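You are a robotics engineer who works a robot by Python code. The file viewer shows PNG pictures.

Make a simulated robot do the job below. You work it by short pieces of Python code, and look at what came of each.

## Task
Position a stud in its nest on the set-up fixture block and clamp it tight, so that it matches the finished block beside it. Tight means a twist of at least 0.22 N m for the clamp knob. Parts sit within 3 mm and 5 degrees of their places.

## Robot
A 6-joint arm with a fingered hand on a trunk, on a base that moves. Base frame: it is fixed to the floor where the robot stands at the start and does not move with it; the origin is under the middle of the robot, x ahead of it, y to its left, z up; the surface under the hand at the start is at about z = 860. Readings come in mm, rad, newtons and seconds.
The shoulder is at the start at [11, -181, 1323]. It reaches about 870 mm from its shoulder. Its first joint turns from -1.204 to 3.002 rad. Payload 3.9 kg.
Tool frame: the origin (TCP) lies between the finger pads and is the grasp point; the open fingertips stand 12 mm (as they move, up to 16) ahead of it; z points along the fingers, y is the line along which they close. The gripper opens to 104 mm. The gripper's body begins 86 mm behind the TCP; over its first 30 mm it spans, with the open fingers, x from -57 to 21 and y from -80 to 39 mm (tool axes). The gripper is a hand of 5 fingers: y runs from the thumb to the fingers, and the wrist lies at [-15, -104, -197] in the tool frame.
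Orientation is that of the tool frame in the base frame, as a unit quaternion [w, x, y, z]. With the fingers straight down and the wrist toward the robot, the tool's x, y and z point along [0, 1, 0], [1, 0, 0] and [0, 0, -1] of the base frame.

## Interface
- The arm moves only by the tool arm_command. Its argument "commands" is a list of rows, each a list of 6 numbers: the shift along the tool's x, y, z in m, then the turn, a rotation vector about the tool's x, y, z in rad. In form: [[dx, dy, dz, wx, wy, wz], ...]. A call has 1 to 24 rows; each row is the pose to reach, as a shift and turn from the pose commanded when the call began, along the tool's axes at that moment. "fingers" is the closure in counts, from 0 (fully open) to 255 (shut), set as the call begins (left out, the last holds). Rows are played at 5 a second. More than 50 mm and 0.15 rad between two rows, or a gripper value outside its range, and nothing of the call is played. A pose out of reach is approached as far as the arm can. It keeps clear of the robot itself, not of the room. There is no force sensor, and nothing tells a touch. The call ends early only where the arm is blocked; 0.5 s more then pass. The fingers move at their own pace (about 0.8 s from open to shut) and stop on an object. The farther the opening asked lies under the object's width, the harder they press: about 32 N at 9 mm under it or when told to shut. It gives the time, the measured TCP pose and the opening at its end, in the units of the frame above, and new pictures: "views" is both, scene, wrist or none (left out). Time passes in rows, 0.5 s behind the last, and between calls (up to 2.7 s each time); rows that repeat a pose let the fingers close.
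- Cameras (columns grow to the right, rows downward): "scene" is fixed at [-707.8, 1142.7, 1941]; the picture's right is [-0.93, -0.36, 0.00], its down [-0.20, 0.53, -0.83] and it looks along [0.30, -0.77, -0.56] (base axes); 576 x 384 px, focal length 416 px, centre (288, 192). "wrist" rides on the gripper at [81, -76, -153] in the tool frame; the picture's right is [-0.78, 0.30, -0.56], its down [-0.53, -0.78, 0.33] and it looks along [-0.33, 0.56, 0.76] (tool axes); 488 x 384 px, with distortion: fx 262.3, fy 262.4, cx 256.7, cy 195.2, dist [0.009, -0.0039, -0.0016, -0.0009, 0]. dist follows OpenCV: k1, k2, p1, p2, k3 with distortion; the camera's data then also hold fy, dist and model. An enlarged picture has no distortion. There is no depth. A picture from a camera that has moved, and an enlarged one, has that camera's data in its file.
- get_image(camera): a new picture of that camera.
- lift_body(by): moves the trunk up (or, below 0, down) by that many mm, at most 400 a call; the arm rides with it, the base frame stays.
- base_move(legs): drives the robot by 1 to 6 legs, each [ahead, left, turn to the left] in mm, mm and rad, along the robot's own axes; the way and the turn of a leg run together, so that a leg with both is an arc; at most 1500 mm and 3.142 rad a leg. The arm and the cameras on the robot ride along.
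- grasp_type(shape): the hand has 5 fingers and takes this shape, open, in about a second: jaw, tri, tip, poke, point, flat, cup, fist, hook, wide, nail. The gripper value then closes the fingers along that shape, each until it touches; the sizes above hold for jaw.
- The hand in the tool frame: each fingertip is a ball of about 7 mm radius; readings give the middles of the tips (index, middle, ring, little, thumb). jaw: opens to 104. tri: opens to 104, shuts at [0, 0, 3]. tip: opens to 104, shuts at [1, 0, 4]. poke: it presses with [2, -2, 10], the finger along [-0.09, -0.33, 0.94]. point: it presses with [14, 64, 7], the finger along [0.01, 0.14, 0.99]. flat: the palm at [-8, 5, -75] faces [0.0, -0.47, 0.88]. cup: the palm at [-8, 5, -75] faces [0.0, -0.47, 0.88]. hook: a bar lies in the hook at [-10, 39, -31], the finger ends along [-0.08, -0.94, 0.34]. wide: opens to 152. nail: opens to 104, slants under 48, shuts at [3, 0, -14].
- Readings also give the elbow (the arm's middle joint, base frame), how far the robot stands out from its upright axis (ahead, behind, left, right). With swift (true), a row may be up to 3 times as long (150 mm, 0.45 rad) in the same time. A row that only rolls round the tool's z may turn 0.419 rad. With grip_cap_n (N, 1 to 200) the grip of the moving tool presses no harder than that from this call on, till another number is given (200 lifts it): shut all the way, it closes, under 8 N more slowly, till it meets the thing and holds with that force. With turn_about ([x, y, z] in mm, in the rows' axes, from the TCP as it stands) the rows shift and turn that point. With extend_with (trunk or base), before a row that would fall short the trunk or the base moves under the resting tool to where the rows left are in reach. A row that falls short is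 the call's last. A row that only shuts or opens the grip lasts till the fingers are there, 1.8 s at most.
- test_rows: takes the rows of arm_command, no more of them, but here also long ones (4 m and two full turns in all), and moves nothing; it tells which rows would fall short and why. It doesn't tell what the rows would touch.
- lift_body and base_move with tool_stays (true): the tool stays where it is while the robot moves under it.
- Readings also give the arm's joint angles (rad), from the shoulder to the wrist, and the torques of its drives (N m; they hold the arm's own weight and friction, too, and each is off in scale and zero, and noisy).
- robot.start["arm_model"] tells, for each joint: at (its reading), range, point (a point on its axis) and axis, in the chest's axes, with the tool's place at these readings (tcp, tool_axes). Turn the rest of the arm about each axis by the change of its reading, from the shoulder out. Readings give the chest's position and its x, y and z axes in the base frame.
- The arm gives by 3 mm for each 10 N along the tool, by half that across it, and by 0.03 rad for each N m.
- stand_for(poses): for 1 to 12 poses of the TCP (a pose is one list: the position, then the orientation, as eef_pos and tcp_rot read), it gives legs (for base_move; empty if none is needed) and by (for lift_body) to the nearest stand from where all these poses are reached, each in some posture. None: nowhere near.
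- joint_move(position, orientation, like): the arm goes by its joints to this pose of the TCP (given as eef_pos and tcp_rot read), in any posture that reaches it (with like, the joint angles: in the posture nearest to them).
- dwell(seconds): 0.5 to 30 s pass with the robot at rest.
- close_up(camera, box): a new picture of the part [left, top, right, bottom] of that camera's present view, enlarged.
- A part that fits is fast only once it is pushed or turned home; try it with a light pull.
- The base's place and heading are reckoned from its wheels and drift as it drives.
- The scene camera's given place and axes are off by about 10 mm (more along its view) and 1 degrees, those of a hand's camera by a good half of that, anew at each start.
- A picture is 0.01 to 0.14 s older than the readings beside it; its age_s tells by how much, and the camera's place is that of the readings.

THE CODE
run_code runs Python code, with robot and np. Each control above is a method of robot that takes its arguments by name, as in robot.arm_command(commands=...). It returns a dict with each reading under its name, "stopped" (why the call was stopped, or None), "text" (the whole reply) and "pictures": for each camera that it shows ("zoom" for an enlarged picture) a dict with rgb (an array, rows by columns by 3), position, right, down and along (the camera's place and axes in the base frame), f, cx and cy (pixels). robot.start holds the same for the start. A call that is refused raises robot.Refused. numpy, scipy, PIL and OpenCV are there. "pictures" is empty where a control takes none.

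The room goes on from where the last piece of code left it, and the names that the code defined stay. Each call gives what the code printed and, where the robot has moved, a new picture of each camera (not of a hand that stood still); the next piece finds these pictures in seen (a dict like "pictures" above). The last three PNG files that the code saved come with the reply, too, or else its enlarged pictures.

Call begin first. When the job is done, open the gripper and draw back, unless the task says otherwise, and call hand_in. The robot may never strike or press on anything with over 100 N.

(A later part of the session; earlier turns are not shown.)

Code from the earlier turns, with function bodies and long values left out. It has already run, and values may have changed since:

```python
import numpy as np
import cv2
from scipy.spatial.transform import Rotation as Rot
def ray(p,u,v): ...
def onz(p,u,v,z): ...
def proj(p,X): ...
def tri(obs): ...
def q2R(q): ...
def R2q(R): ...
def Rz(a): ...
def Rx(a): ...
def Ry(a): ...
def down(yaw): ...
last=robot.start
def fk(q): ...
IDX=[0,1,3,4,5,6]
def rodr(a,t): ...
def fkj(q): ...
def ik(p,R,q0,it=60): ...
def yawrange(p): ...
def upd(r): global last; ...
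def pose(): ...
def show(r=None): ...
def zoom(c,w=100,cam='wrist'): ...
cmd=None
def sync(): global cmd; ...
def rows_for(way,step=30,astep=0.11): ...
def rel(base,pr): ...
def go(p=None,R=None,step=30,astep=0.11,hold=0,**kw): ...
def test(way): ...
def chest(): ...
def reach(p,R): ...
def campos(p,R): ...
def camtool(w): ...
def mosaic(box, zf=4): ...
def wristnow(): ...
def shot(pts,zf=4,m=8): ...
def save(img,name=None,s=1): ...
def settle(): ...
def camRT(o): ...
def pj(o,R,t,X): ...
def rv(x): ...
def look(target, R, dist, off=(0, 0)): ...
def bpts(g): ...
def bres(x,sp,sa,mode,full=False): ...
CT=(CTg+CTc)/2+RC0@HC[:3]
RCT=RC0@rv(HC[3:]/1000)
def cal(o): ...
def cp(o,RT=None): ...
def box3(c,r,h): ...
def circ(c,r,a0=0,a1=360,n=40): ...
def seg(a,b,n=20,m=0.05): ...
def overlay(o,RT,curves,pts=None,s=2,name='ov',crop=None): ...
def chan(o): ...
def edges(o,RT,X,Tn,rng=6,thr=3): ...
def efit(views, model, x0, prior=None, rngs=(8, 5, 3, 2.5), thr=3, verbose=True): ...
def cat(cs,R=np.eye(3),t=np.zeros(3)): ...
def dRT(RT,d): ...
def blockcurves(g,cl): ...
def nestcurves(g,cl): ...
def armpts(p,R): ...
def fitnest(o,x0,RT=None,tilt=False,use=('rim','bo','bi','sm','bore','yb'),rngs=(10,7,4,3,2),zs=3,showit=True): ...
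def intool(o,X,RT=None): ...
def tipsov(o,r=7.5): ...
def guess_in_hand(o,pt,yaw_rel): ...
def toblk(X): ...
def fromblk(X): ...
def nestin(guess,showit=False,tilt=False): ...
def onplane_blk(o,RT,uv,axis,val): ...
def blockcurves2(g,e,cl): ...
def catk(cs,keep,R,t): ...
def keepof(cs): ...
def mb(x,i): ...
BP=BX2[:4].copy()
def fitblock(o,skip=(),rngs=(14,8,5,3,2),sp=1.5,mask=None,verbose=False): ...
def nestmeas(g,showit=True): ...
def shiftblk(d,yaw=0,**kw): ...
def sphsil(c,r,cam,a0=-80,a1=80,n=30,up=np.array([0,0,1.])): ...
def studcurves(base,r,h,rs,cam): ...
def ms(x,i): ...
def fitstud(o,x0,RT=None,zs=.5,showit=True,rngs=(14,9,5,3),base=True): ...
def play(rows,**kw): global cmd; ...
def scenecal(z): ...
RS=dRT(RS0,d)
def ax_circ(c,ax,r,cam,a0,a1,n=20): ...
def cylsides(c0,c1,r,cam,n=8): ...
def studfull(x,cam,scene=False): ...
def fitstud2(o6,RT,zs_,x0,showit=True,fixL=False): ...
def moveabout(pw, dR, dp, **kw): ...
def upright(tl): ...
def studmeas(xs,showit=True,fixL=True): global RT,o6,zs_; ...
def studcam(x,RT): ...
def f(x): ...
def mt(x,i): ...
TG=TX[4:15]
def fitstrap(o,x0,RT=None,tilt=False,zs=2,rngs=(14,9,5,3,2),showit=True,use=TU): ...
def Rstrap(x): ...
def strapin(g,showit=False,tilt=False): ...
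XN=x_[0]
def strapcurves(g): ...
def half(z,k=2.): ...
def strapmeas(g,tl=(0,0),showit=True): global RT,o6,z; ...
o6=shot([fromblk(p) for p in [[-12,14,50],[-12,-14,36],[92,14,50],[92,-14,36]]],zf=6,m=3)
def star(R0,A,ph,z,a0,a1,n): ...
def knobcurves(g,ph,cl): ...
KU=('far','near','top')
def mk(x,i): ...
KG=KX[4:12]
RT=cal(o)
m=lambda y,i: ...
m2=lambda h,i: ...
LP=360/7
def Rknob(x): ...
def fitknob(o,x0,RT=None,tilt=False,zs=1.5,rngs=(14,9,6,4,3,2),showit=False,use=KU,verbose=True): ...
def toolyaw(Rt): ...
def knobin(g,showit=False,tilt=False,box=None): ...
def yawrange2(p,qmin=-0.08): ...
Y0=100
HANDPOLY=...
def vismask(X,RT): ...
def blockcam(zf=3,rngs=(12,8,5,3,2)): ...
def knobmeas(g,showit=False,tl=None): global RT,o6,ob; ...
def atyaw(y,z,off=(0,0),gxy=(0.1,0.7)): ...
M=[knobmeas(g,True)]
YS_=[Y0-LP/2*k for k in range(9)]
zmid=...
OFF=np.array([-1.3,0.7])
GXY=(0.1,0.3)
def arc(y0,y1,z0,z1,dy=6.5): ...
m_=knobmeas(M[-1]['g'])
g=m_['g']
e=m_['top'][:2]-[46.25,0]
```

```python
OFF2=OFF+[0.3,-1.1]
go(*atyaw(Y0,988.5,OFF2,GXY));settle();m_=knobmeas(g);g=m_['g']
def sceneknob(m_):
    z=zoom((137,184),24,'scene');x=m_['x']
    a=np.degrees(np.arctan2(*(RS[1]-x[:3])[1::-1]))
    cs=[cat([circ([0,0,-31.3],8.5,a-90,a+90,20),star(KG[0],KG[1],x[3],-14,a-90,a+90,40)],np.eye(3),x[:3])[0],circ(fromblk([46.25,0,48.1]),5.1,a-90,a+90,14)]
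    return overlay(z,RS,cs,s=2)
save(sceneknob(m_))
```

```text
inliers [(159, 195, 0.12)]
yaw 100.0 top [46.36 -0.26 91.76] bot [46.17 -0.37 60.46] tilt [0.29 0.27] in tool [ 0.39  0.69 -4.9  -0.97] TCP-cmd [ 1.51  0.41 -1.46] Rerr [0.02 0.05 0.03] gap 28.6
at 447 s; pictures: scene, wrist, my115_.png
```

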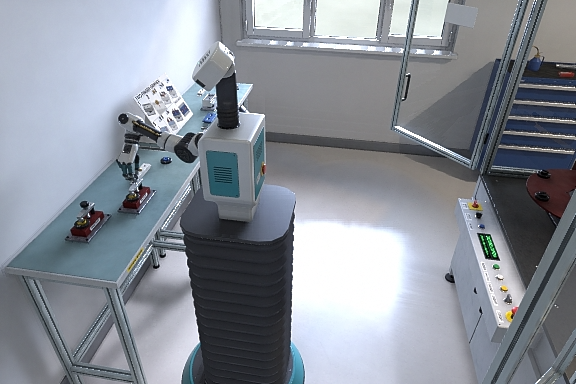

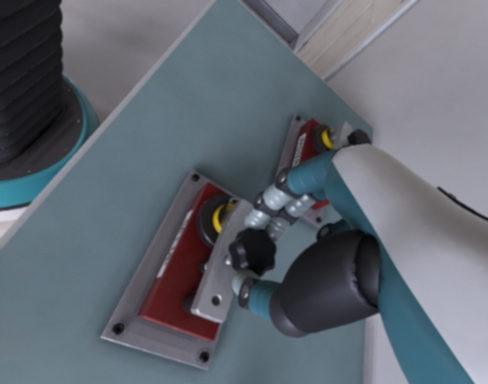

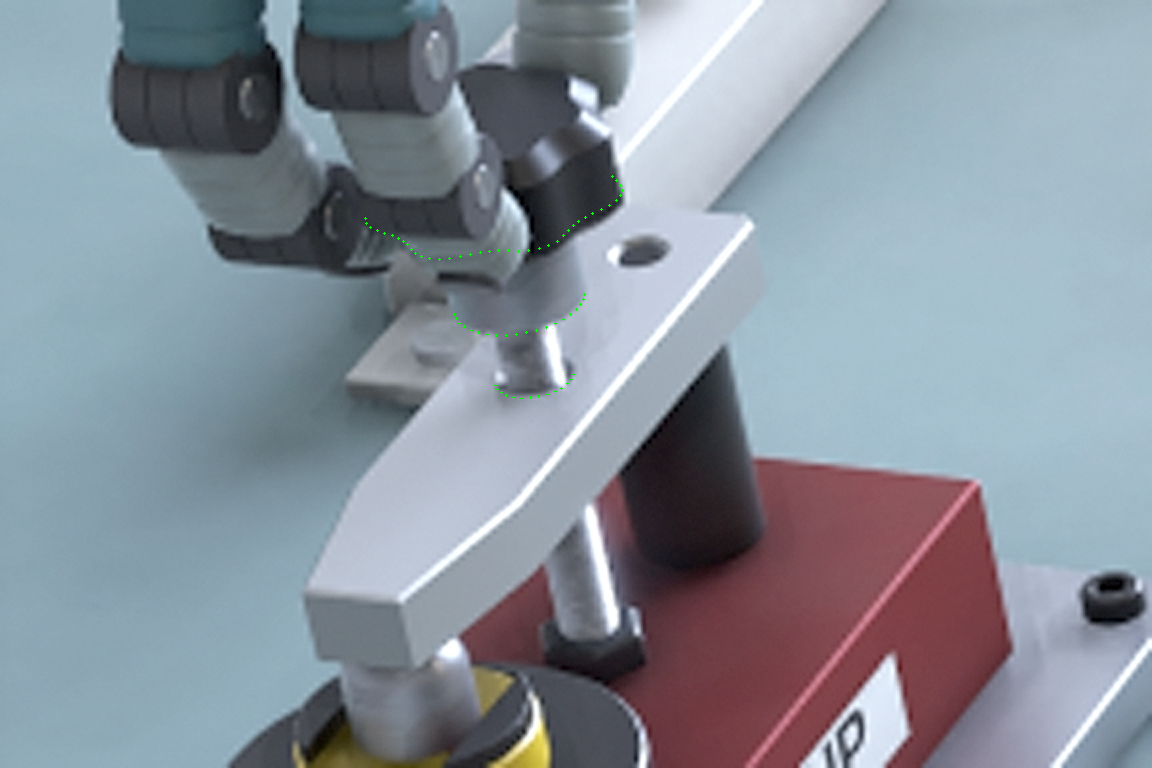

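```python
zc=988.5;prev=m_['top'][2]
for k in range(7):
    zc-=1.5;go(*atyaw(Y0,zc,OFF2,GXY),step=.8);settle();m_=knobmeas(g);g=m_['g'];print('   zc',zc,last['joint torques'])
    lag=m_['top'][2]-(zc-988.5+91.76)
    if lag>1.1: break
save(sceneknob(m_))
```

```text
inliers [(157, 195, 0.11)]
yaw 100.0 top [46.09 -0.6  89.42] bot [45.76 -0.7  58.13] tilt [0.55 0.3 ] in tool [ 0.18  0.68 -4.81 -0.25] TCP-cmd [ 1.22 -0.15 -2.21] Rerr [0.01 0.06 0.03] gap 28.6
   zc 987.0 [18.96, 3.78, 0.47, 9.19, -0.02, 0.02, 0.03]
inliers [(161, 195, 0.11)]
yaw 100.0 top [46.11 -0.59 89.48] bot [45.79 -0.68 58.18] tilt [0.53 0.29] in tool [ 0.18  0.67 -4.81 -0.23] TCP-cmd [ 1.23 -0.13 -0.66] Rerr [0.01 0.06 0.02] gap 28.6
   zc 985.5 [18.68, 4.25, 0.32, 9.19, -0.04, 0.06, -0.02]
inliers [(153, 195, 0.12)]
yaw 100.0 top [45.96  1.09 87.13] bot [45.82  0.4  55.84] tilt [-0.03  1.3 ] in tool [-0.41  0.72 -4.88  1.56] TCP-cmd [ 1.11  0.96 -1.58] Rerr [0.01 0.08 0.04] gap 28.6
   zc 984.0 [19.01, 3.39, 0.74, 9.8, 0.03, 0.12, -0.01]
inliers [(161, 195, 0.13)]
yaw 100.1 top [46.63 -0.24 85.51] bot [46.51 -0.34 54.21] tilt [0.19 0.22] in tool [ 0.02  0.6  -4.74  0.33] TCP-cmd [ 1.68  0.06 -1.56] Rerr [0.08 0.03 0.05] gap 28.0
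   zc 982.5 [18.59, 4.43, 0.68, 9.22, -0.04, -0.09, 0.01]
inliers [(155, 195, 0.11)]
yaw 100.0 top [46.52  0.16 84.61] bot [46.49  0.12 53.31] tilt [0.04 0.09] in tool [-0.11  0.44 -4.75  0.36] TCP-cmd [ 1.39  0.35 -0.96] Rerr [0.02 0.04 0.03] gap 27.9
   zc 981.0 [18.16, 2.8, 0.5, 9.02, 0.13, -0.33, 0.02]
inliers [(159, 195, 0.1)]
yaw 100.0 top [46.45  0.11 84.66] bot [46.45  0.09 53.36] tilt [-0.02  0.04] in tool [-0.3   0.23 -5.17  0.36] TCP-cmd [1.11 0.12 0.17] Rerr [-0.01 -0.09  0.01] gap 27.9
   zc 979.5 [16.33, 2.86, 0.65, 7.5, 0.12, -0.5, 0.04]
at 455 s; pictures: scene, wrist, my116_.png
```

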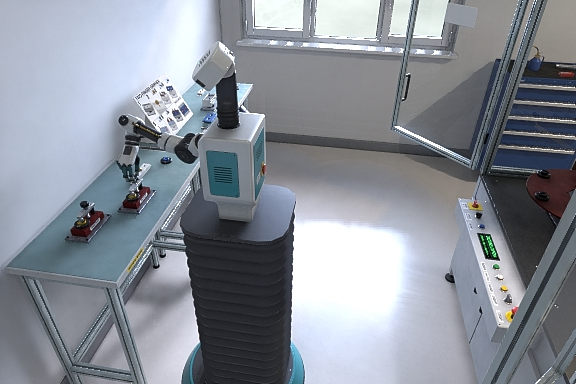

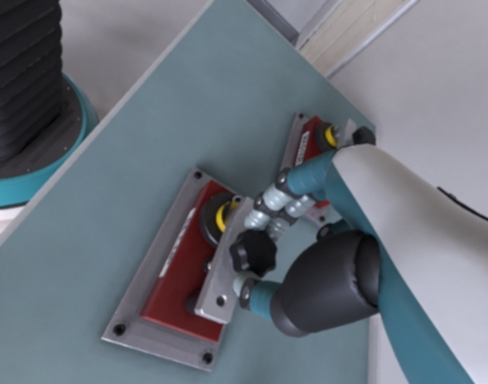

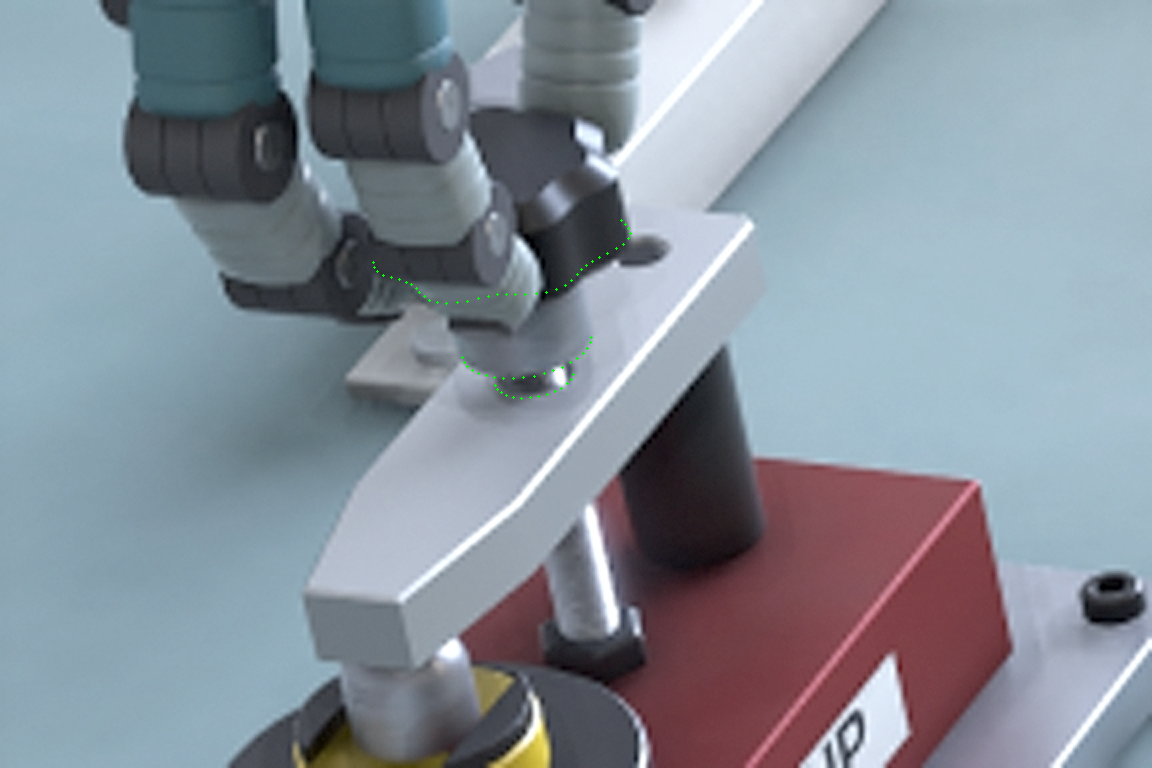

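```python
OFF=np.array([-1.1,0.7])
def arc(y0,y1,z0,z1,dy=6.5,o0=None):
    n=max(1,int(np.ceil(abs(y1-y0)/dy)));o0=OFF if o0 is None else o0
    return [atyaw(y0+(y1-y0)*i/n,z0+(z1-z0)*i/n,OFF+(o0-OFF)*max(0,1-i/3),GXY) for i in range(1,n+1)]
play(arc(Y0,YS_[4],zc,zc-0.2,o0=OFF2));settle();m_=knobmeas(g);g=m_['g'];print(last['joint torques'],last['fingertips'])
play(arc(YS_[4],YS_[8],zc-0.2,zc-0.5));settle();m_=knobmeas(g);g=m_['g'];print(last['joint torques'],last['fingertips'])
save(sceneknob(m_))
```

```text
inliers [(91, 105, 0.07)]
yaw -2.6 top [46.2   0.29 84.45] bot [46.25  0.22 53.15] tilt [-0.12  0.1 ] in tool [ 0.32  0.25 -5.41  0.48] TCP-cmd [ 1.26 -0.44 -0.08] Rerr [-0.01  0.29  0.29] gap 28.9
[14.12, 2.09, 0.74, 8.64, -0.79, 0.81, 0.03] [[8.8, 20.4, 4.2], [-8.0, 20.9, 2.8], [-25.2, -3.6, -64.7], [-37.9, -4.6, -69.7], [0.9, -22.1, 2.0]]
inliers [(91, 161, 0.1)]
yaw -106.0 top [46.19  0.32 84.03] bot [46.28  0.32 52.73] tilt [-0.16 -0.03] in tool [ 0.41  0.15 -5.39  2.85] TCP-cmd [ 1.   -0.73 -0.18] Rerr [ 0.29  0.06 -0.27] gap 28.0
[16.53, 0.63, 0.61, 7.67, -0.9, -1.21, -0.06] [[8.8, 20.4, 4.2], [-8.0, 20.9, 2.8], [-25.2, -3.6, -64.7], [-37.9, -4.6, -69.7], [-0.2, -22.1, 2.9]]
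at 464 s; pictures: scene, wrist, my117_.png
```

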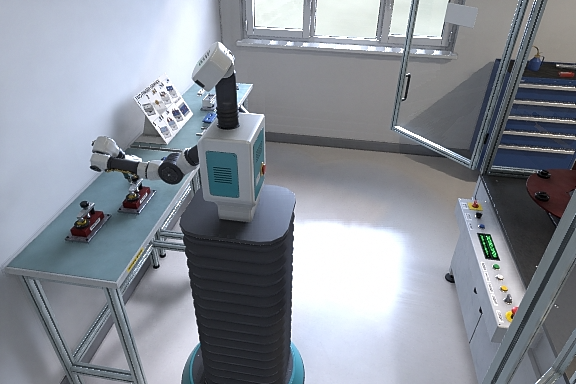

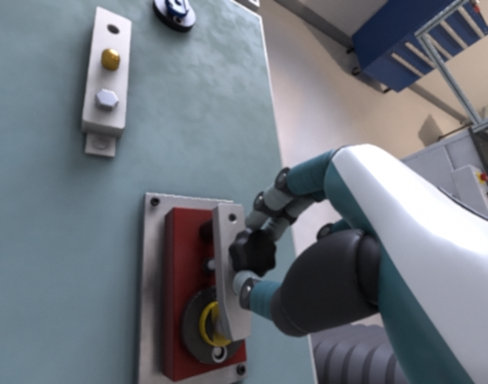

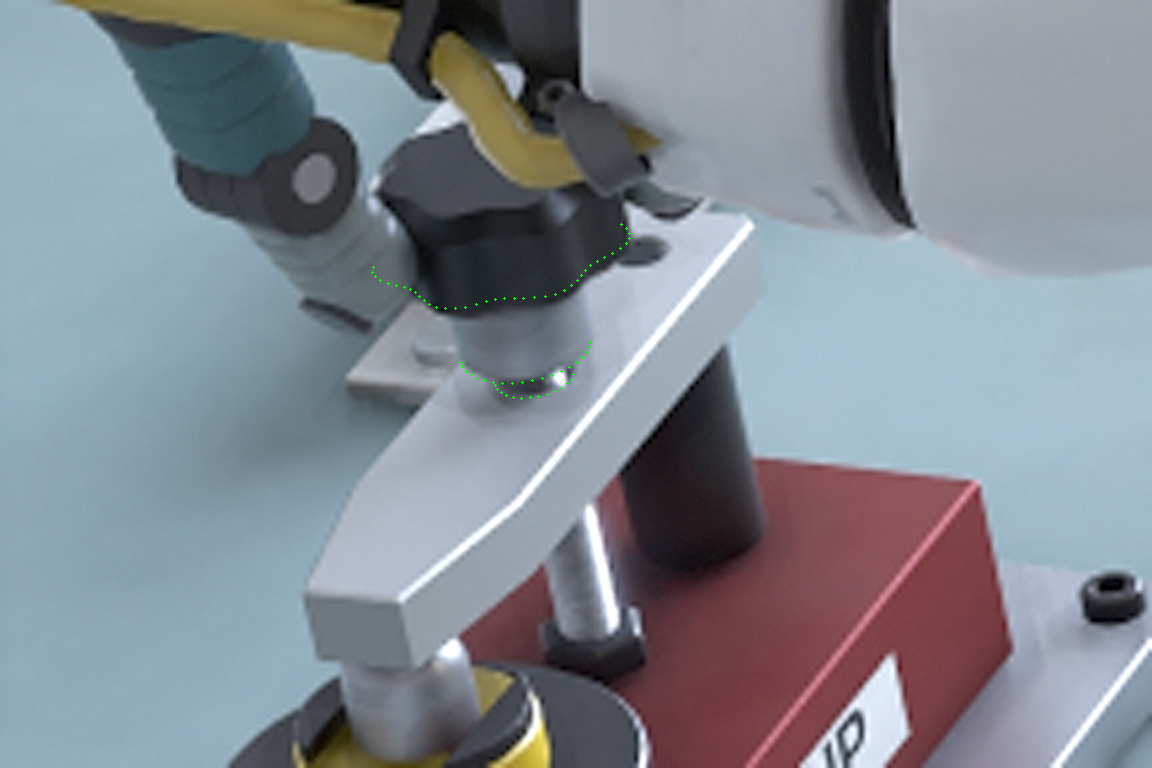

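```python
LOG=[]
def cmdyaw(): return toolyaw(cmd[1])
def zfor(top): return top+900.18+1.2-5.0
def regrip(m_,ystart=Y0,cap=8,f=200):
    go(fingers=150,hold=3)
    lob=m_['x'][3];y=lob+LP*np.floor((ystart+3-lob)/LP)
    z=zfor(m_['top'][2]);yc=cmdyaw()
    play(arc(yc,y+2,cmd[0][2],z,7.5)+arc(y+2,y,z,z));settle()
    m2=knobmeas(np.r_[0.1,0.5,-5,0]);
    go(fingers=175,hold=1,grip_cap_n=cap);go(fingers=f,hold=5)
    return y,z,m2
def stroke(y,z,yend=-106):
    play(arc(y,yend,z,z-1.25*(y-yend)/360));settle()
    m=knobmeas(np.r_[0.1,0.3,-5,1]);print('   torques',last['joint torques']);LOG.append((y-yend,m['top'][2],m['g'][3]));return m
for k in range(2):
    y,z,m2=regrip(m_);m_=stroke(y,z)
save(sceneknob(m_))
```

```text
inliers [(158, 195, 0.13)]
yaw 102.7 top [46.45  0.22 83.9 ] bot [46.45  0.18 52.6 ] tilt [-0.02  0.07] in tool [ 0.94  0.14 -5.43 -0.32] TCP-cmd [ 1.11  0.34 -1.77] Rerr [0.32 0.21 0.17] gap 43.1
inliers [(85, 157, 0.09)]
yaw -105.9 top [46.09  0.14 83.32] bot [46.13  0.13 52.02] tilt [-0.08 -0.01] in tool [ 0.6  0.1 -4.9  2.3] TCP-cmd [ 0.87 -1.09 -1.1 ] Rerr [ 0.03 -0.15  0.12] gap 28.2
   torques [18.66, 0.42, 0.77, 9.46, -1.2, -0.5, -0.03]
inliers [(154, 194, 0.14)]
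yaw 102.0 top [46.52  0.16 83.16] bot [46.53  0.13 51.86] tilt [-0.02  0.05] in tool [ 0.86  0.01 -4.9   0.25] TCP-cmd [ 1.05  0.22 -1.25] Rerr [ 0.47  0.07 -0.18] gap 43.7
inliers [(76, 156, 0.1)]
yaw -106.0 top [46.25  0.67 82.77] bot [46.27  0.63 51.47] tilt [-0.07  0.07] in tool [ 0.68  0.14 -4.67  2.31] TCP-cmd [ 0.94 -0.61 -0.7 ] Rerr [ 0.23  0.01 -0.03] gap 26.2
   torques [18.94, 0.33, 0.6, 9.63, -1.15, -0.33, -0.02]
at 505 s; pictures: scene, wrist, my118_.png
```

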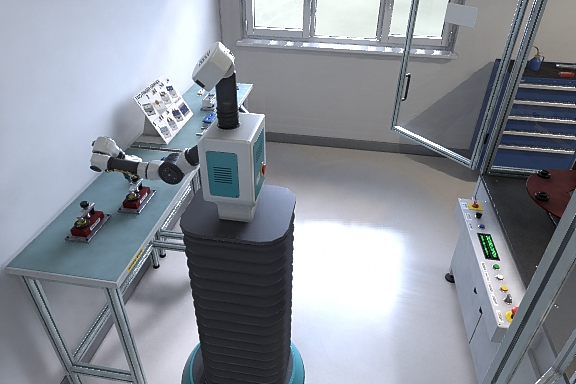

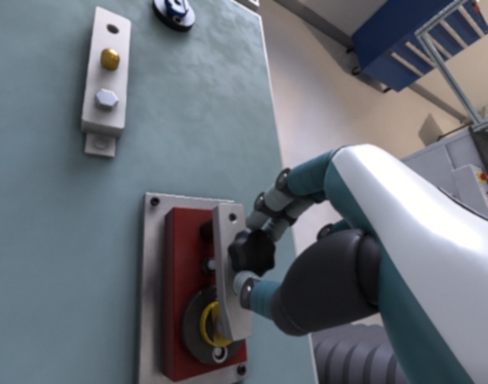

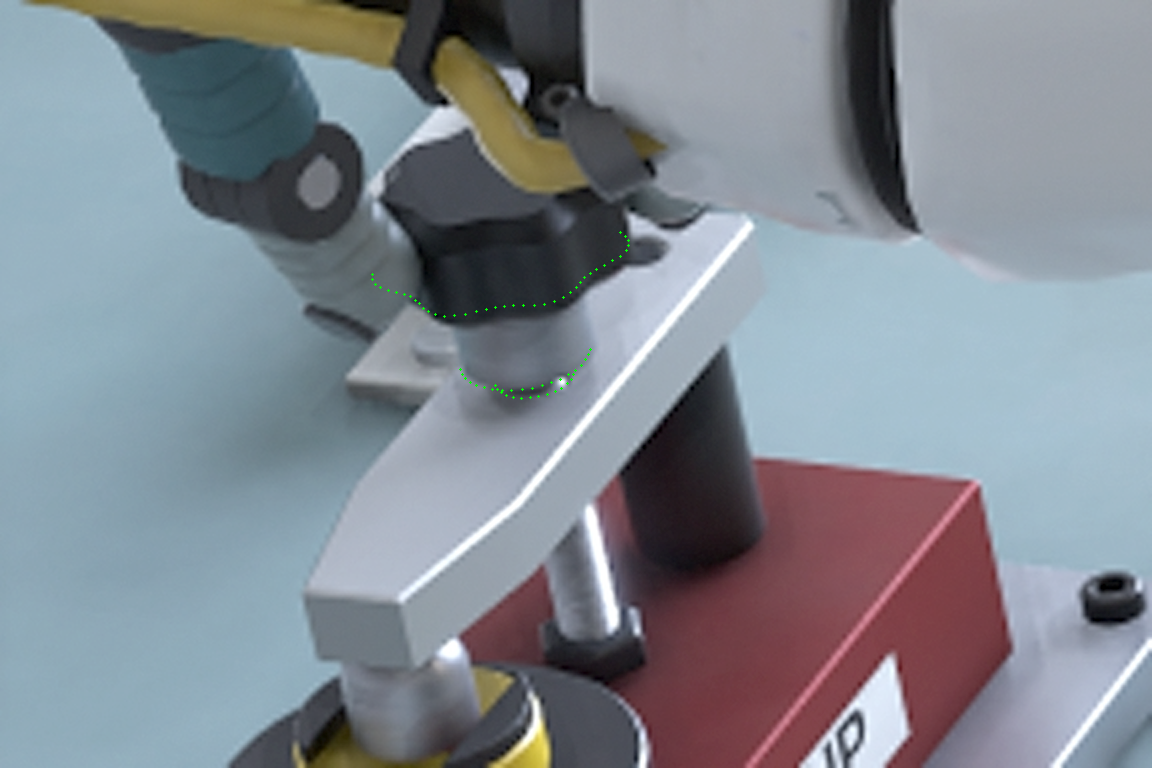

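```python
for k in range(3):
    y,z,m2=regrip(m_);m_=stroke(y,z)
    if abs(m_['g'][3]-2.3)>4: break
save(sceneknob(m_));print(LOG)
```

```text
inliers [(153, 194, 0.12)]
yaw 102.1 top [46.47  0.14 82.45] bot [46.47  0.12 51.15] tilt [-0.01  0.03] in tool [ 0.42  0.38 -4.57 -0.14] TCP-cmd [ 1.38 -0.24 -1.1 ] Rerr [0.23 0.07 0.09] gap 42.0
inliers [(75, 157, 0.09)]
yaw -106.0 top [46.    0.13 81.84] bot [46.13  0.12 50.54] tilt [-0.24 -0.03] in tool [ 0.89 -0.06 -4.46  1.93] TCP-cmd [ 0.81 -1.44 -0.87] Rerr [-0.15  0.03 -0.03] gap 28.8
   torques [19.05, 0.77, 0.71, 9.26, -1.24, -0.43, 0.01]
inliers [(158, 193, 0.11)]
yaw 101.7 top [46.4   0.16 81.77] bot [46.43  0.13 50.47] tilt [-0.07  0.05] in tool [ 1.67 -0.55 -5.02 -0.13] TCP-cmd [ 0.4   1.04 -1.29] Rerr [0.23 0.08 0.14] gap 42.8
inliers [(75, 157, 0.09)]
yaw -106.1 top [46.09  0.16 81.26] bot [46.19  0.15 49.96] tilt [-0.18 -0.02] in tool [ 0.5   0.71 -4.76  2.61] TCP-cmd [ 0.41 -0.71 -0.82] Rerr [-0.28  0.16 -0.09] gap 27.5
   torques [20.88, 0.93, 0.59, 10.07, -1.25, 0.66, 0.14]
inliers [(154, 195, 0.11)]
yaw 102.2 top [46.51  0.16 81.01] bot [46.51  0.12 49.71] tilt [-0.01  0.07] in tool [ 0.67  0.24 -5.   -0.03] TCP-cmd [ 1.28  0.03 -1.45] Rerr [ 0.29  0.07 -0.04] gap 42.2
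inliers [(75, 155, 0.08)]
yaw -106.2 top [46.03  0.3  80.55] bot [46.13  0.26 49.25] tilt [-0.19  0.03] in tool [ 0.69  0.05 -4.6   2.67] TCP-cmd [ 0.8  -1.07 -0.78] Rerr [ 0.05  0.33 -0.18] gap 26.3
   torques [18.97, 0.5, 0.66, 9.36, -1.16, -0.1, 0.05]
[(np.float64(208.57086202120178), np.float64(83.31623906998425), np.float64(2.30343305031181)), (np.float64(208.1336821648046), np.float64(82.77016367528074), np.float64(2.3079458212284436)), (np.float64(207.99285205409598), np.float64(81.83601781550851), np.float64(1.9281023228317054)), (np.float64(207.60831872791715), np.float64(81.26371108747185), np.float64(2.6148372856681448)), (np.float64(208.24307374273576), np.float64(80.55217852482713), np.float64(2.6733095734185213))]
at 565 s; pictures: scene, wrist, my119_.png
```

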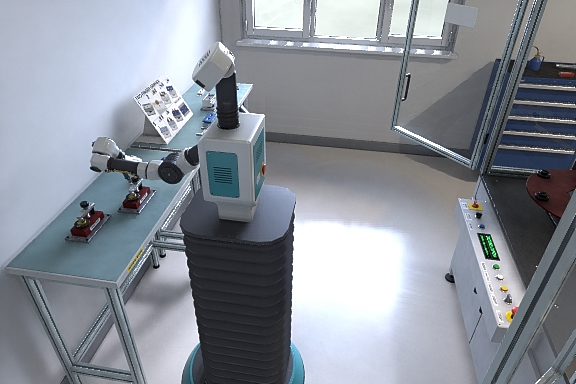

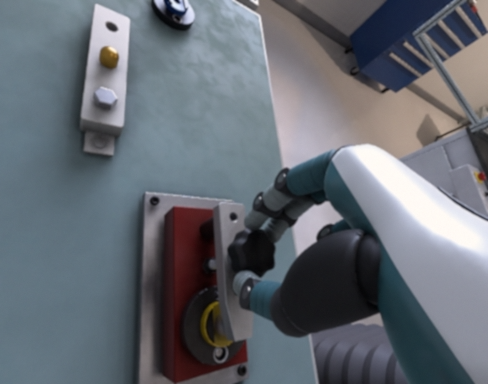

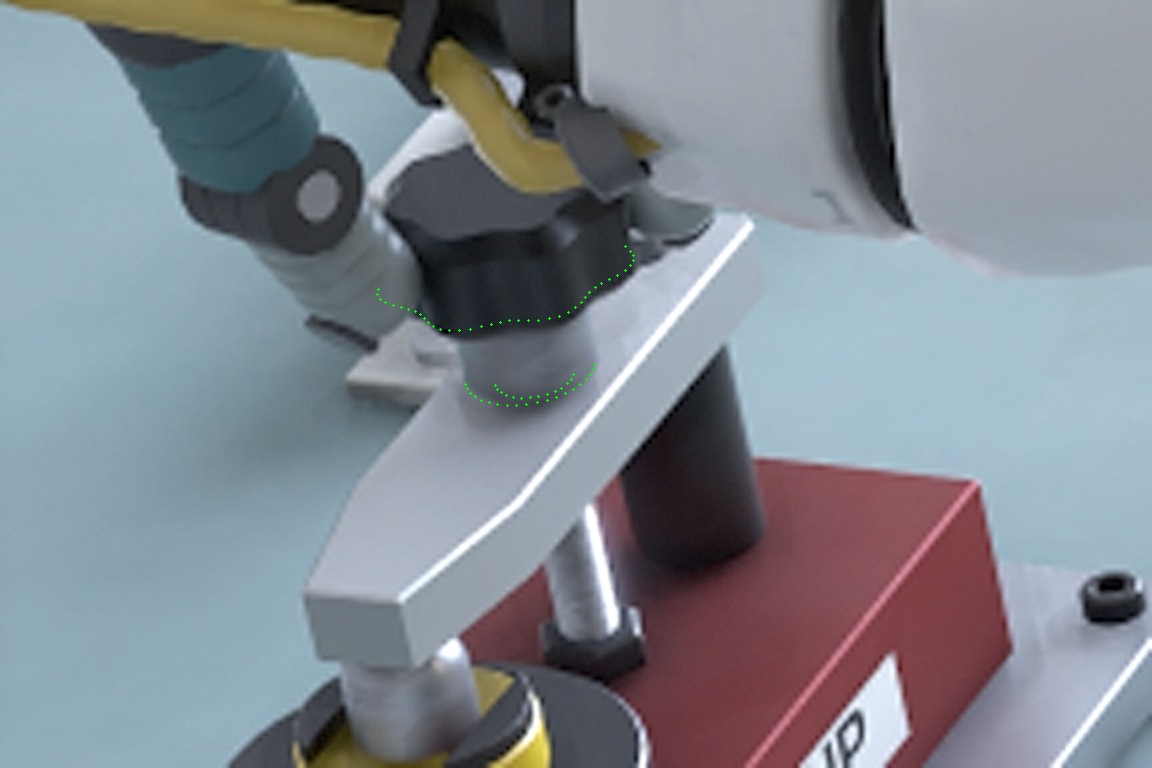

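```python
def twist(n=8):
    T=[]
    for i in range(n): T.append(upd(robot.dwell(seconds=0.5))['joint torques'])
    T=np.array(T)[:,IDX];p,R,J,ps=fkj(np.array(last['joint angles']))
    dq=np.linalg.solve(J,np.array([0,0,0,0,0,200.]))
    v=T@dq;return -v.mean(),v.std()/np.sqrt(n),T.mean(0),dq
def knoblag():
    g0=np.r_[0.5,0.2,-4.8,0]
    c=RCT.T@(g0[:3]+[0,0,5]-CT);u,v=256.7+262.3*c[0]/c[2],195.2+262.4*c[1]/c[2]
    o=mosaic([u-40,v-32,u+41,v+32],6);RT_=cal(o);best=None
    for ph in (0,13,26,39):
        x0=np.r_[guess_in_hand(o,g0[:3],ph),0,0];cl=RT_[1]-x0[:3]
        m=lambda x,i:(RT_,*cat([knobcurves(KG,x[3],cl)[k] for k in KU],np.eye(3),x[:3]))
        x,E,s=efit([o],m,x0[:4],prior=lambda y:[(y[2]-x0[2])/1.5],rngs=(16,10,6,3,2),thr=1,verbose=False)
        e,n,ok=edges(o,*m(x,0),rng=2,thr=1);sc=(ok&(abs(((pj(o,*RT_,m(x,0)[1])-e)*n).sum(1))<1)).sum()
        if best is None or sc>best[0]: best=(sc,x)
        if sc>125: break
    x=best[1];return (x[3]-toolyaw(RT_[0]@RCT.T)+10)%LP-10,x[3]%LP,intool(o,x[:3]),best[0],o
TW=[]
def stepturn(y,z,targets,lagmax=8):
    for yt in targets:
        z2=z-1.25*(y-yt)/360;play(arc(y,yt,z,z2,5));y,z=yt,z2;settle()
        tw,sd,T,dq=twist();lag,ph,e,sc,o=knoblag();TW.append((yt,tw,lag,T))
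        print('yaw %.1f twist %.3f +-%.3f lag %.1f phase %.1f'%(yt,tw,sd,lag,ph),'in tool',e,'score',sc,'gap',last['finger_gap'],'T',T)
        if lag>lagmax: break
    return y,z,o
y,z,m2=regrip(m_)
YT_=[Y0-LP/2*k for k in range(1,9)]
y,z,o=stepturn(y,z,YT_);m_=knobmeas(np.r_[0.5,0.2,-5,TW[-1][2]]);save(o)
```

```text
inliers [(154, 195, 0.12)]
yaw 102.5 top [46.5   0.05 80.32] bot [46.51  0.03 49.02] tilt [-0.03  0.03] in tool [ 1.45 -0.03 -4.75 -1.99] TCP-cmd [ 0.99  0.7  -1.19] Rerr [0.37 0.04 0.25] gap 44.1
yaw 74.3 twist -0.356 +-0.054 lag -1.6 phase 21.4 in tool [ 1.45 -0.27 -4.86] score 146 gap 27.4 T [15.99  4.18  9.46  0.38 -0.1   0.14]
yaw 48.6 twist -0.427 +-0.018 lag -0.7 phase 48.2 in tool [ 1.64  0.2  -4.72] score 131 gap 27.5 T [15.32  5.46  9.69 -0.26  0.84  0.03]
yaw 22.9 twist -0.761 +-0.021 lag -0.2 phase 22.9 in tool [ 1.42  0.22 -4.8 ] score 134 gap 27.5 T [14.01  4.59  9.97 -0.5   0.85  0.04]
yaw -2.9 twist -0.815 +-0.041 lag -0.9 phase 47.7 in tool [ 1.27 -0.11 -4.98] score 128 gap 28.6 T [15.51  3.23 10.78 -0.88  1.63  0.05]
yaw -28.6 twist -0.718 +-0.033 lag -0.7 phase 22.3 in tool [ 1.35 -0.1  -4.9 ] score 129 gap 28.2 T [16.04  1.58 10.69 -1.    1.47  0.09]
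yaw -54.3 twist -0.457 +-0.035 lag 0.6 phase 49.1 in tool [ 0.96 -0.13 -4.81] score 136 gap 28.2 T [17.46  0.81 10.43 -1.18  1.35  0.12]
yaw -80.0 twist 0.134 +-0.038 lag 0.6 phase 23.3 in tool [ 0.56 -0.11 -4.94] score 150 gap 28.9 T [18.24  1.07  9.58 -1.19  1.18  0.14]
yaw -105.7 twist 1.186 +-0.067 lag 1.7 phase 50.4 in tool [ 1.09  0.32 -4.73] score 139 gap 28.8 T [19.71  0.94  9.37 -1.32 -0.11  0.12]
inliers [(79, 157, 0.1)]
yaw -105.8 top [46.06  0.23 79.82] bot [46.16  0.21 48.52] tilt [-0.19 -0.01] in tool [ 1.08  0.32 -4.73  1.86] TCP-cmd [ 0.41 -1.34 -0.93] Rerr [ 0.14  0.19 -0.04] gap 28.8
at 628 s; pictures: scene, wrist, my120_.png
```

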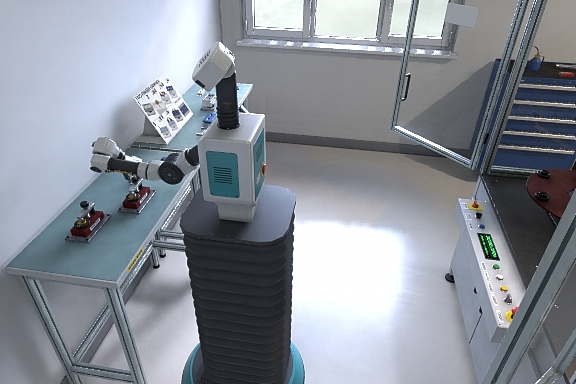

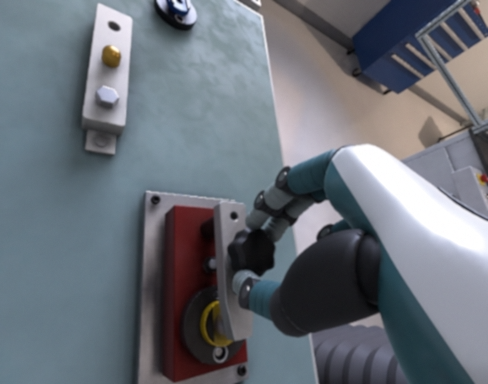

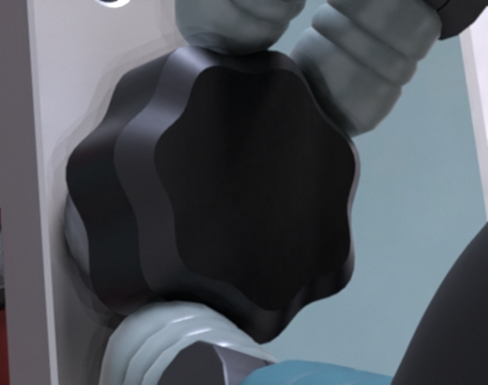

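```python
BASE=list(TW);TW=[]
y,z,m2=regrip(m_)
y,z,o=stepturn(y,z,YT_,lagmax=7)
print([(round(a[0]),round(a[1]-b[1],2),round(a[2]-b[2],1)) for a,b in zip(TW,BASE)])
m_=knobmeas(np.r_[0.5,0.2,-5,TW[-1][2]]);save(o);save(sceneknob(m_))
```

```text
inliers [(147, 194, 0.11)]
yaw 102.1 top [46.47  0.19 79.65] bot [46.5   0.14 48.35] tilt [-0.07  0.07] in tool [ 0.85 -0.17 -5.09 -0.15] TCP-cmd [ 0.87  0.23 -1.47] Rerr [-0.05  0.14  0.23] gap 43.8
yaw 74.3 twist -0.076 +-0.050 lag 5.4 phase 28.5 in tool [ 0.86  0.31 -4.77] score 138 gap 25.1 T [16.61  3.94  9.79  0.46  0.53  0.18]
yaw 48.6 twist -0.104 +-0.039 lag 9.9 phase 7.5 in tool [ 1.16  0.1  -4.79] score 133 gap 25.8 T [15.82  4.24 10.33  0.1   1.41  0.2 ]
[(74, np.float64(0.28), np.float64(7.1)), (49, np.float64(0.32), np.float64(10.6))]
inliers [(178, 220, 0.08)]
yaw 48.8 top [46.16 -0.16 79.93] bot [46.22 -0.18 48.63] tilt [-0.11  0.02] in tool [ 1.13  0.13 -4.74  9.94] TCP-cmd [ 1.75 -0.08 -0.65] Rerr [-0.01 -0.27  0.24] gap 25.8
at 653 s; pictures: scene, wrist, my121_.png, my122_.png
```

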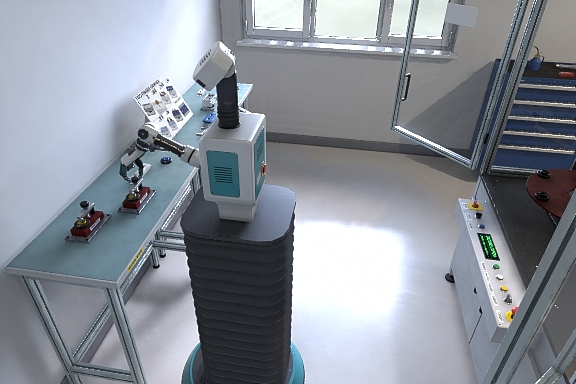

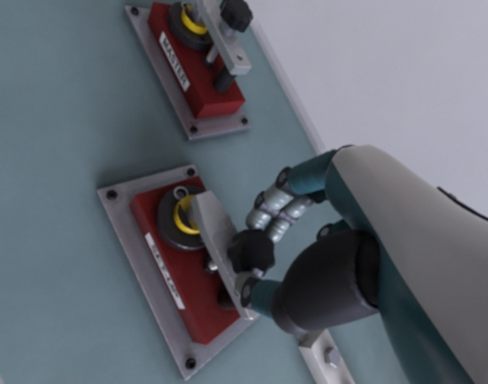

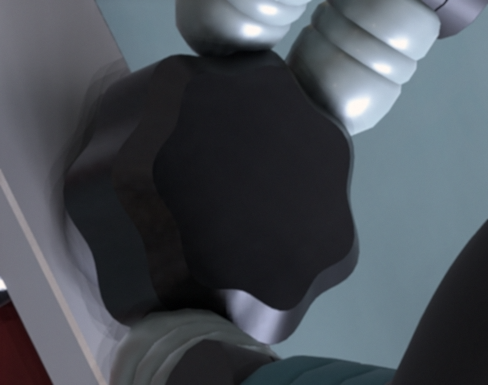

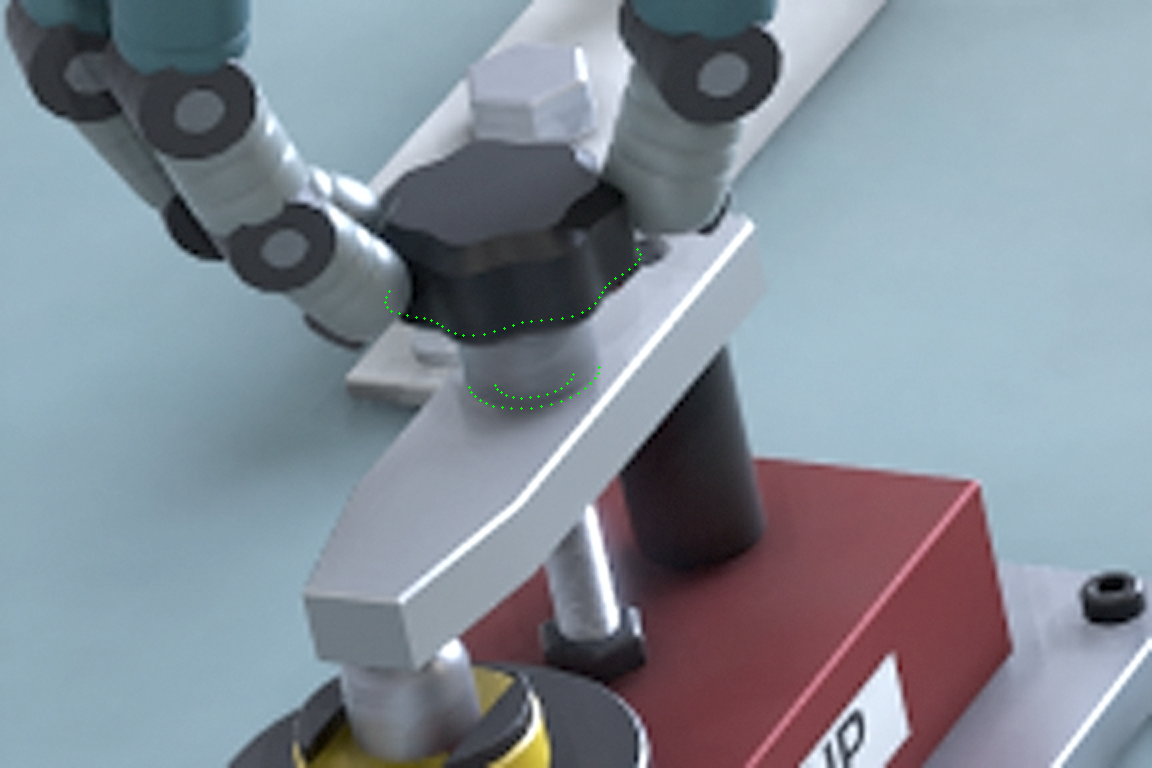

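```python
ph_before=m_['x'][3]%LP
go(fingers=150,hold=3);settle();lag,ph,e,sc,o=knoblag();print('phase held',ph_before,'released',ph)
ys=ph+LP*1+0;ys=ph+LP*np.floor((75-ph)/LP);print(ys)
zt=zfor(79.6);TG_=[ys-10*k for k in range(1,8)]
play(arc(cmdyaw(),ys+6,cmd[0][2],zt)+arc(ys+6,ys,zt,zt,3));settle()
B2=[];yy=ys
for yt in TG_:
    play(arc(yy,yt,zt,zt,5));yy=yt;settle();tw,sd,T,dq=twist(16);B2.append((yt,tw,T));print('%.1f %.3f +-%.3f'%(yt,tw,sd),T,dq)
lag,ph,e,sc,o=knoblag();print('phase',ph)
```

```text
phase held 7.321352750908588 released 7.86079669031578
59.28936811888721
49.3 -0.488 +-0.015 [15.04  5.64  9.4  -0.32  0.8   0.  ] [ 0.28  0.1  -0.41  0.62 -0.31 -1.05]
39.3 -0.601 +-0.022 [14.64  5.36  9.5  -0.42  0.87  0.01] [ 0.22  0.17 -0.32  0.75 -0.2  -1.02]
29.3 -0.756 +-0.012 [14.19  5.01  9.58 -0.52  0.96  0.01] [ 0.14  0.26 -0.2   0.87 -0.09 -0.96]
19.3 -0.822 +-0.017 [14.06  4.51  9.81 -0.62  0.98  0.01] [ 0.07  0.31 -0.1   0.92 -0.   -0.91]
9.3 -0.837 +-0.023 [14.01  3.86  9.93 -0.7   0.99  0.  ] [ 0.    0.34  0.01  0.94  0.05 -0.86]
-0.7 -0.808 +-0.015 [14.16  3.28  9.98 -0.78  0.95  0.01] [-0.05  0.34  0.11  0.92  0.09 -0.84]
-10.7 -0.740 +-0.015 [14.35  2.63  9.96 -0.85  0.92  0.01] [-0.09  0.31  0.19  0.87  0.12 -0.84]
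phase 7.864893806125772
at 725 s; pictures: scene, wrist, 1295_zoom.png, 1424_zoom.png
```

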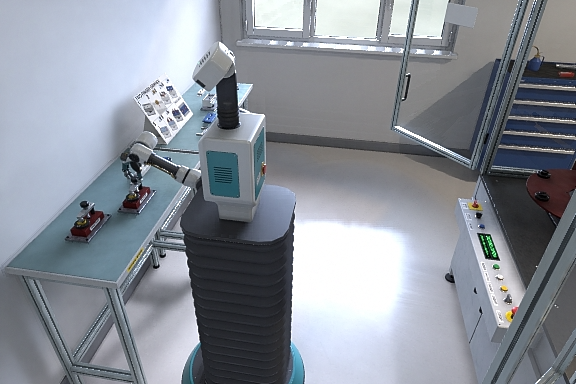

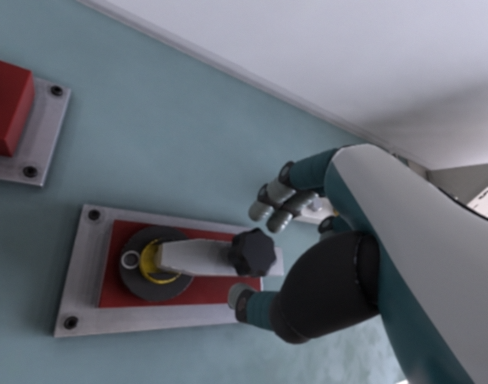

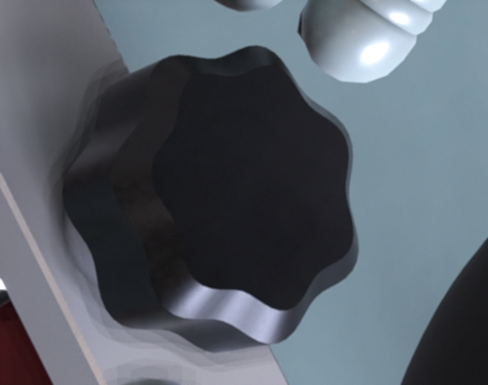

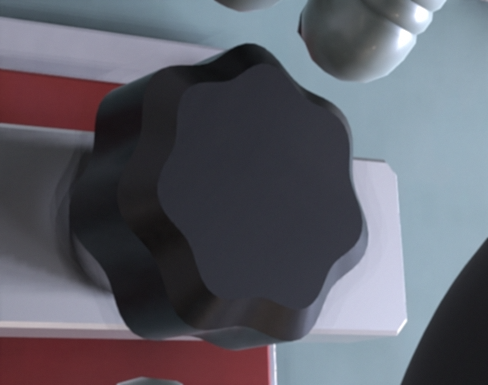

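```python
play(arc(cmdyaw(),ys+6,zt,zt)+arc(ys+6,ys,zt,zt,3));go(fingers=175,hold=1,grip_cap_n=14);go(fingers=204,hold=5);settle()
lag,ph,e,sc,o=knoblag();print('gripped: lag',lag,'phase',ph,e,last['finger_gap'])
yy=ys
for yt,tb_,Tb in B2[:5]:
    play(arc(yy,yt,zt,zt,5));yy=yt;settle();tw,sd,T,dq=twist(16);lag,ph,e,sc,o=knoblag()
    print('yaw %.1f twist %.3f +-%.3f lag %.1f phase %.1f'%(yt,tw-tb_,sd,lag,ph),'dT',T-Tb,'in tool',e,'gap',last['finger_gap'])
    if tw-tb_>0.43 or lag>16: break
save(o)
```

```text
gripped: lag -0.17688603924042923 phase 7.647604672712859 [ 0.16 -0.02 -5.22] 26.8
yaw 49.3 twist 0.226 +-0.030 lag 3.9 phase 2.2 dT [ 0.72  0.5   0.09 -0.23  0.5   0.12] in tool [ 0.46  0.12 -5.13] gap 25.7
yaw 39.3 twist 0.211 +-0.029 lag 5.2 phase 44.9 dT [-0.15 -0.15 -0.42 -0.06  0.42  0.18] in tool [ 0.39 -0.11 -5.33] gap 25.7
yaw 29.3 twist 0.287 +-0.021 lag 6.6 phase 36.5 dT [ 0.35  0.74  0.08 -0.34  0.08  0.19] in tool [ 0.47  0.16 -5.3 ] gap 26.3
yaw 19.3 twist 0.286 +-0.016 lag 7.3 phase 27.2 dT [ 1.18  0.43  0.38 -0.27  0.64  0.21] in tool [ 0.57 -0.11 -5.37] gap 26.4
yaw 9.3 twist 0.344 +-0.014 lag 11.6 phase 21.4 dT [ 0.75 -0.62  0.41  0.09  0.34  0.26] in tool [ 0.57 -0.54 -5.07] gap 25.1
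at 781 s; pictures: scene, wrist, my123_.png
```

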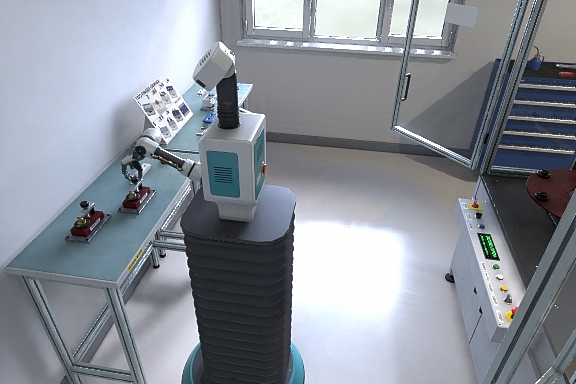

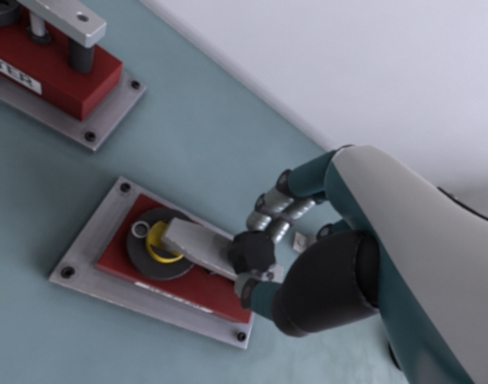

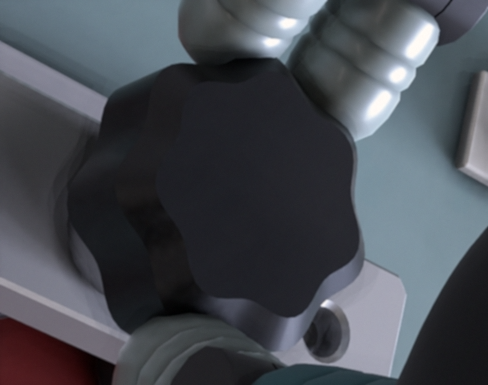

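```python
go(fingers=150,hold=3);settle();lag,ph,e,sc,o=knoblag();print('released phase',ph)
ys=ph+LP
play(arc(cmdyaw(),ys+6,zt,zt)+arc(ys+6,ys,zt,zt,3));go(fingers=175,hold=1,grip_cap_n=22);go(fingers=210,hold=5);settle()
lag,ph,e,sc,o=knoblag();print('gripped: lag',lag,'phase',ph,e,last['finger_gap'])
yy=ys
for yt,tb_,Tb in B2[:3]:
    play(arc(yy,yt,zt,zt,4));yy=yt;settle();tw,sd,T,dq=twist(16);lag,ph,e,sc,o=knoblag()
    print('yaw %.1f twist %.3f +-%.3f lag %.1f phase %.1f'%(yt,tw-tb_,sd,lag,ph),'dT',T-Tb,'in tool',e,'gap',last['finger_gap'])
    if tw-tb_>0.45 or lag>16: break
save(o)
```

```text
released phase 21.745208088101602
gripped: lag -0.17004871327620208 phase 21.71306029653394 [ 0.95  0.16 -5.44] 25.7
yaw 49.3 twist 0.510 +-0.024 lag 20.7 phase 19.4 dT [-0.24 -1.43  0.58  0.52 -0.19  0.4 ] in tool [ 1.41  0.16 -5.52] gap 23.8
at 800 s; pictures: scene, wrist, my124_.png
```

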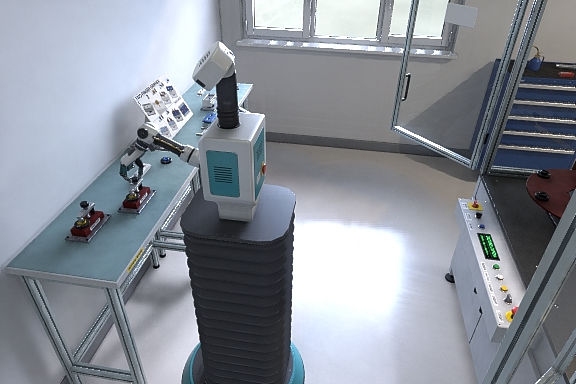

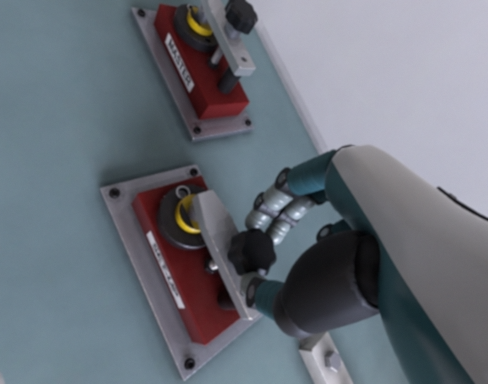

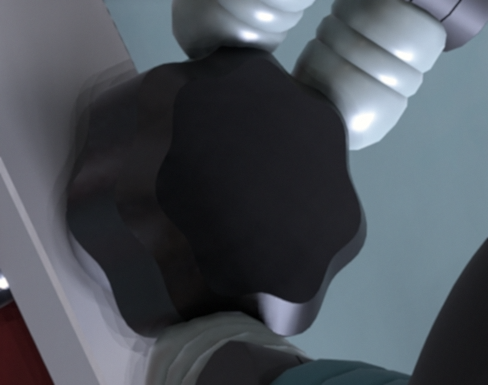

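```python
go(fingers=150,hold=4);settle();lag,ph,e,sc,o=knoblag();print('released phase',ph)
m_=knobmeas(np.r_[e,lag])
go(cmd[0]+[0,0,30],step=8);go(cmd[0]+[0,0,45],down(30),step=12,fingers=0,grip_cap_n=200);settle()
ob,RT,X,E=blockcam(4);save(ob)
z=zoom((138,188),44,'scene')
o6=shot([fromblk(p) for p in [[-12,14,50],[-12,-14,36],[92,14,50],[92,-14,36]]],zf=6,m=3)
C=strapcurves(TG);C['ntop']=seg([XN+.6,-6,0],[XN+.6,6,0],14)
UU=[('sm','fart','near','neart','tail'),('sm','fart','near','neart','nose','ntop','tail')]
m=lambda x,i:((RT,RS)[i],*cat([C[k] for k in UU[i]],Rstrap(x),x[:3]))
x,E2,s=efit([o6,z],m,np.r_[fromblk([46.3,0,48.3]),BP[3],0,0],rngs=(8,5,3,2),thr=1.5);print('strap',toblk(x[:3]),x[3]-BP[3],x[4:])
zm=zoom((88,215),48,'scene');save(np.hstack([zm['rgb'],z['rgb']]))
save(zoom((125,195),150,'scene'))
```

```text
released phase 19.857153101762464
inliers [(180, 219, 0.07)]
yaw 49.4 top [46.16 -0.2  79.84] bot [46.26 -0.21 48.54] tilt [-0.19 -0.02] in tool [ 0.27 -0.46 -5.17 21.77] TCP-cmd [ 0.67 -0.2  -1.14] Rerr [0.14 0.1  0.1 ] gap 43.0
inliers [(209, 250, 0.11)]
inliers [(63, 98, 0.18), (68, 128, 0.2)]
strap [46.35  0.31 48.01] 0.26758346085895823 [-1.64 -0.49]
at 806 s; pictures: scene, wrist, my125_.png, my126_.png, my127_.png
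```

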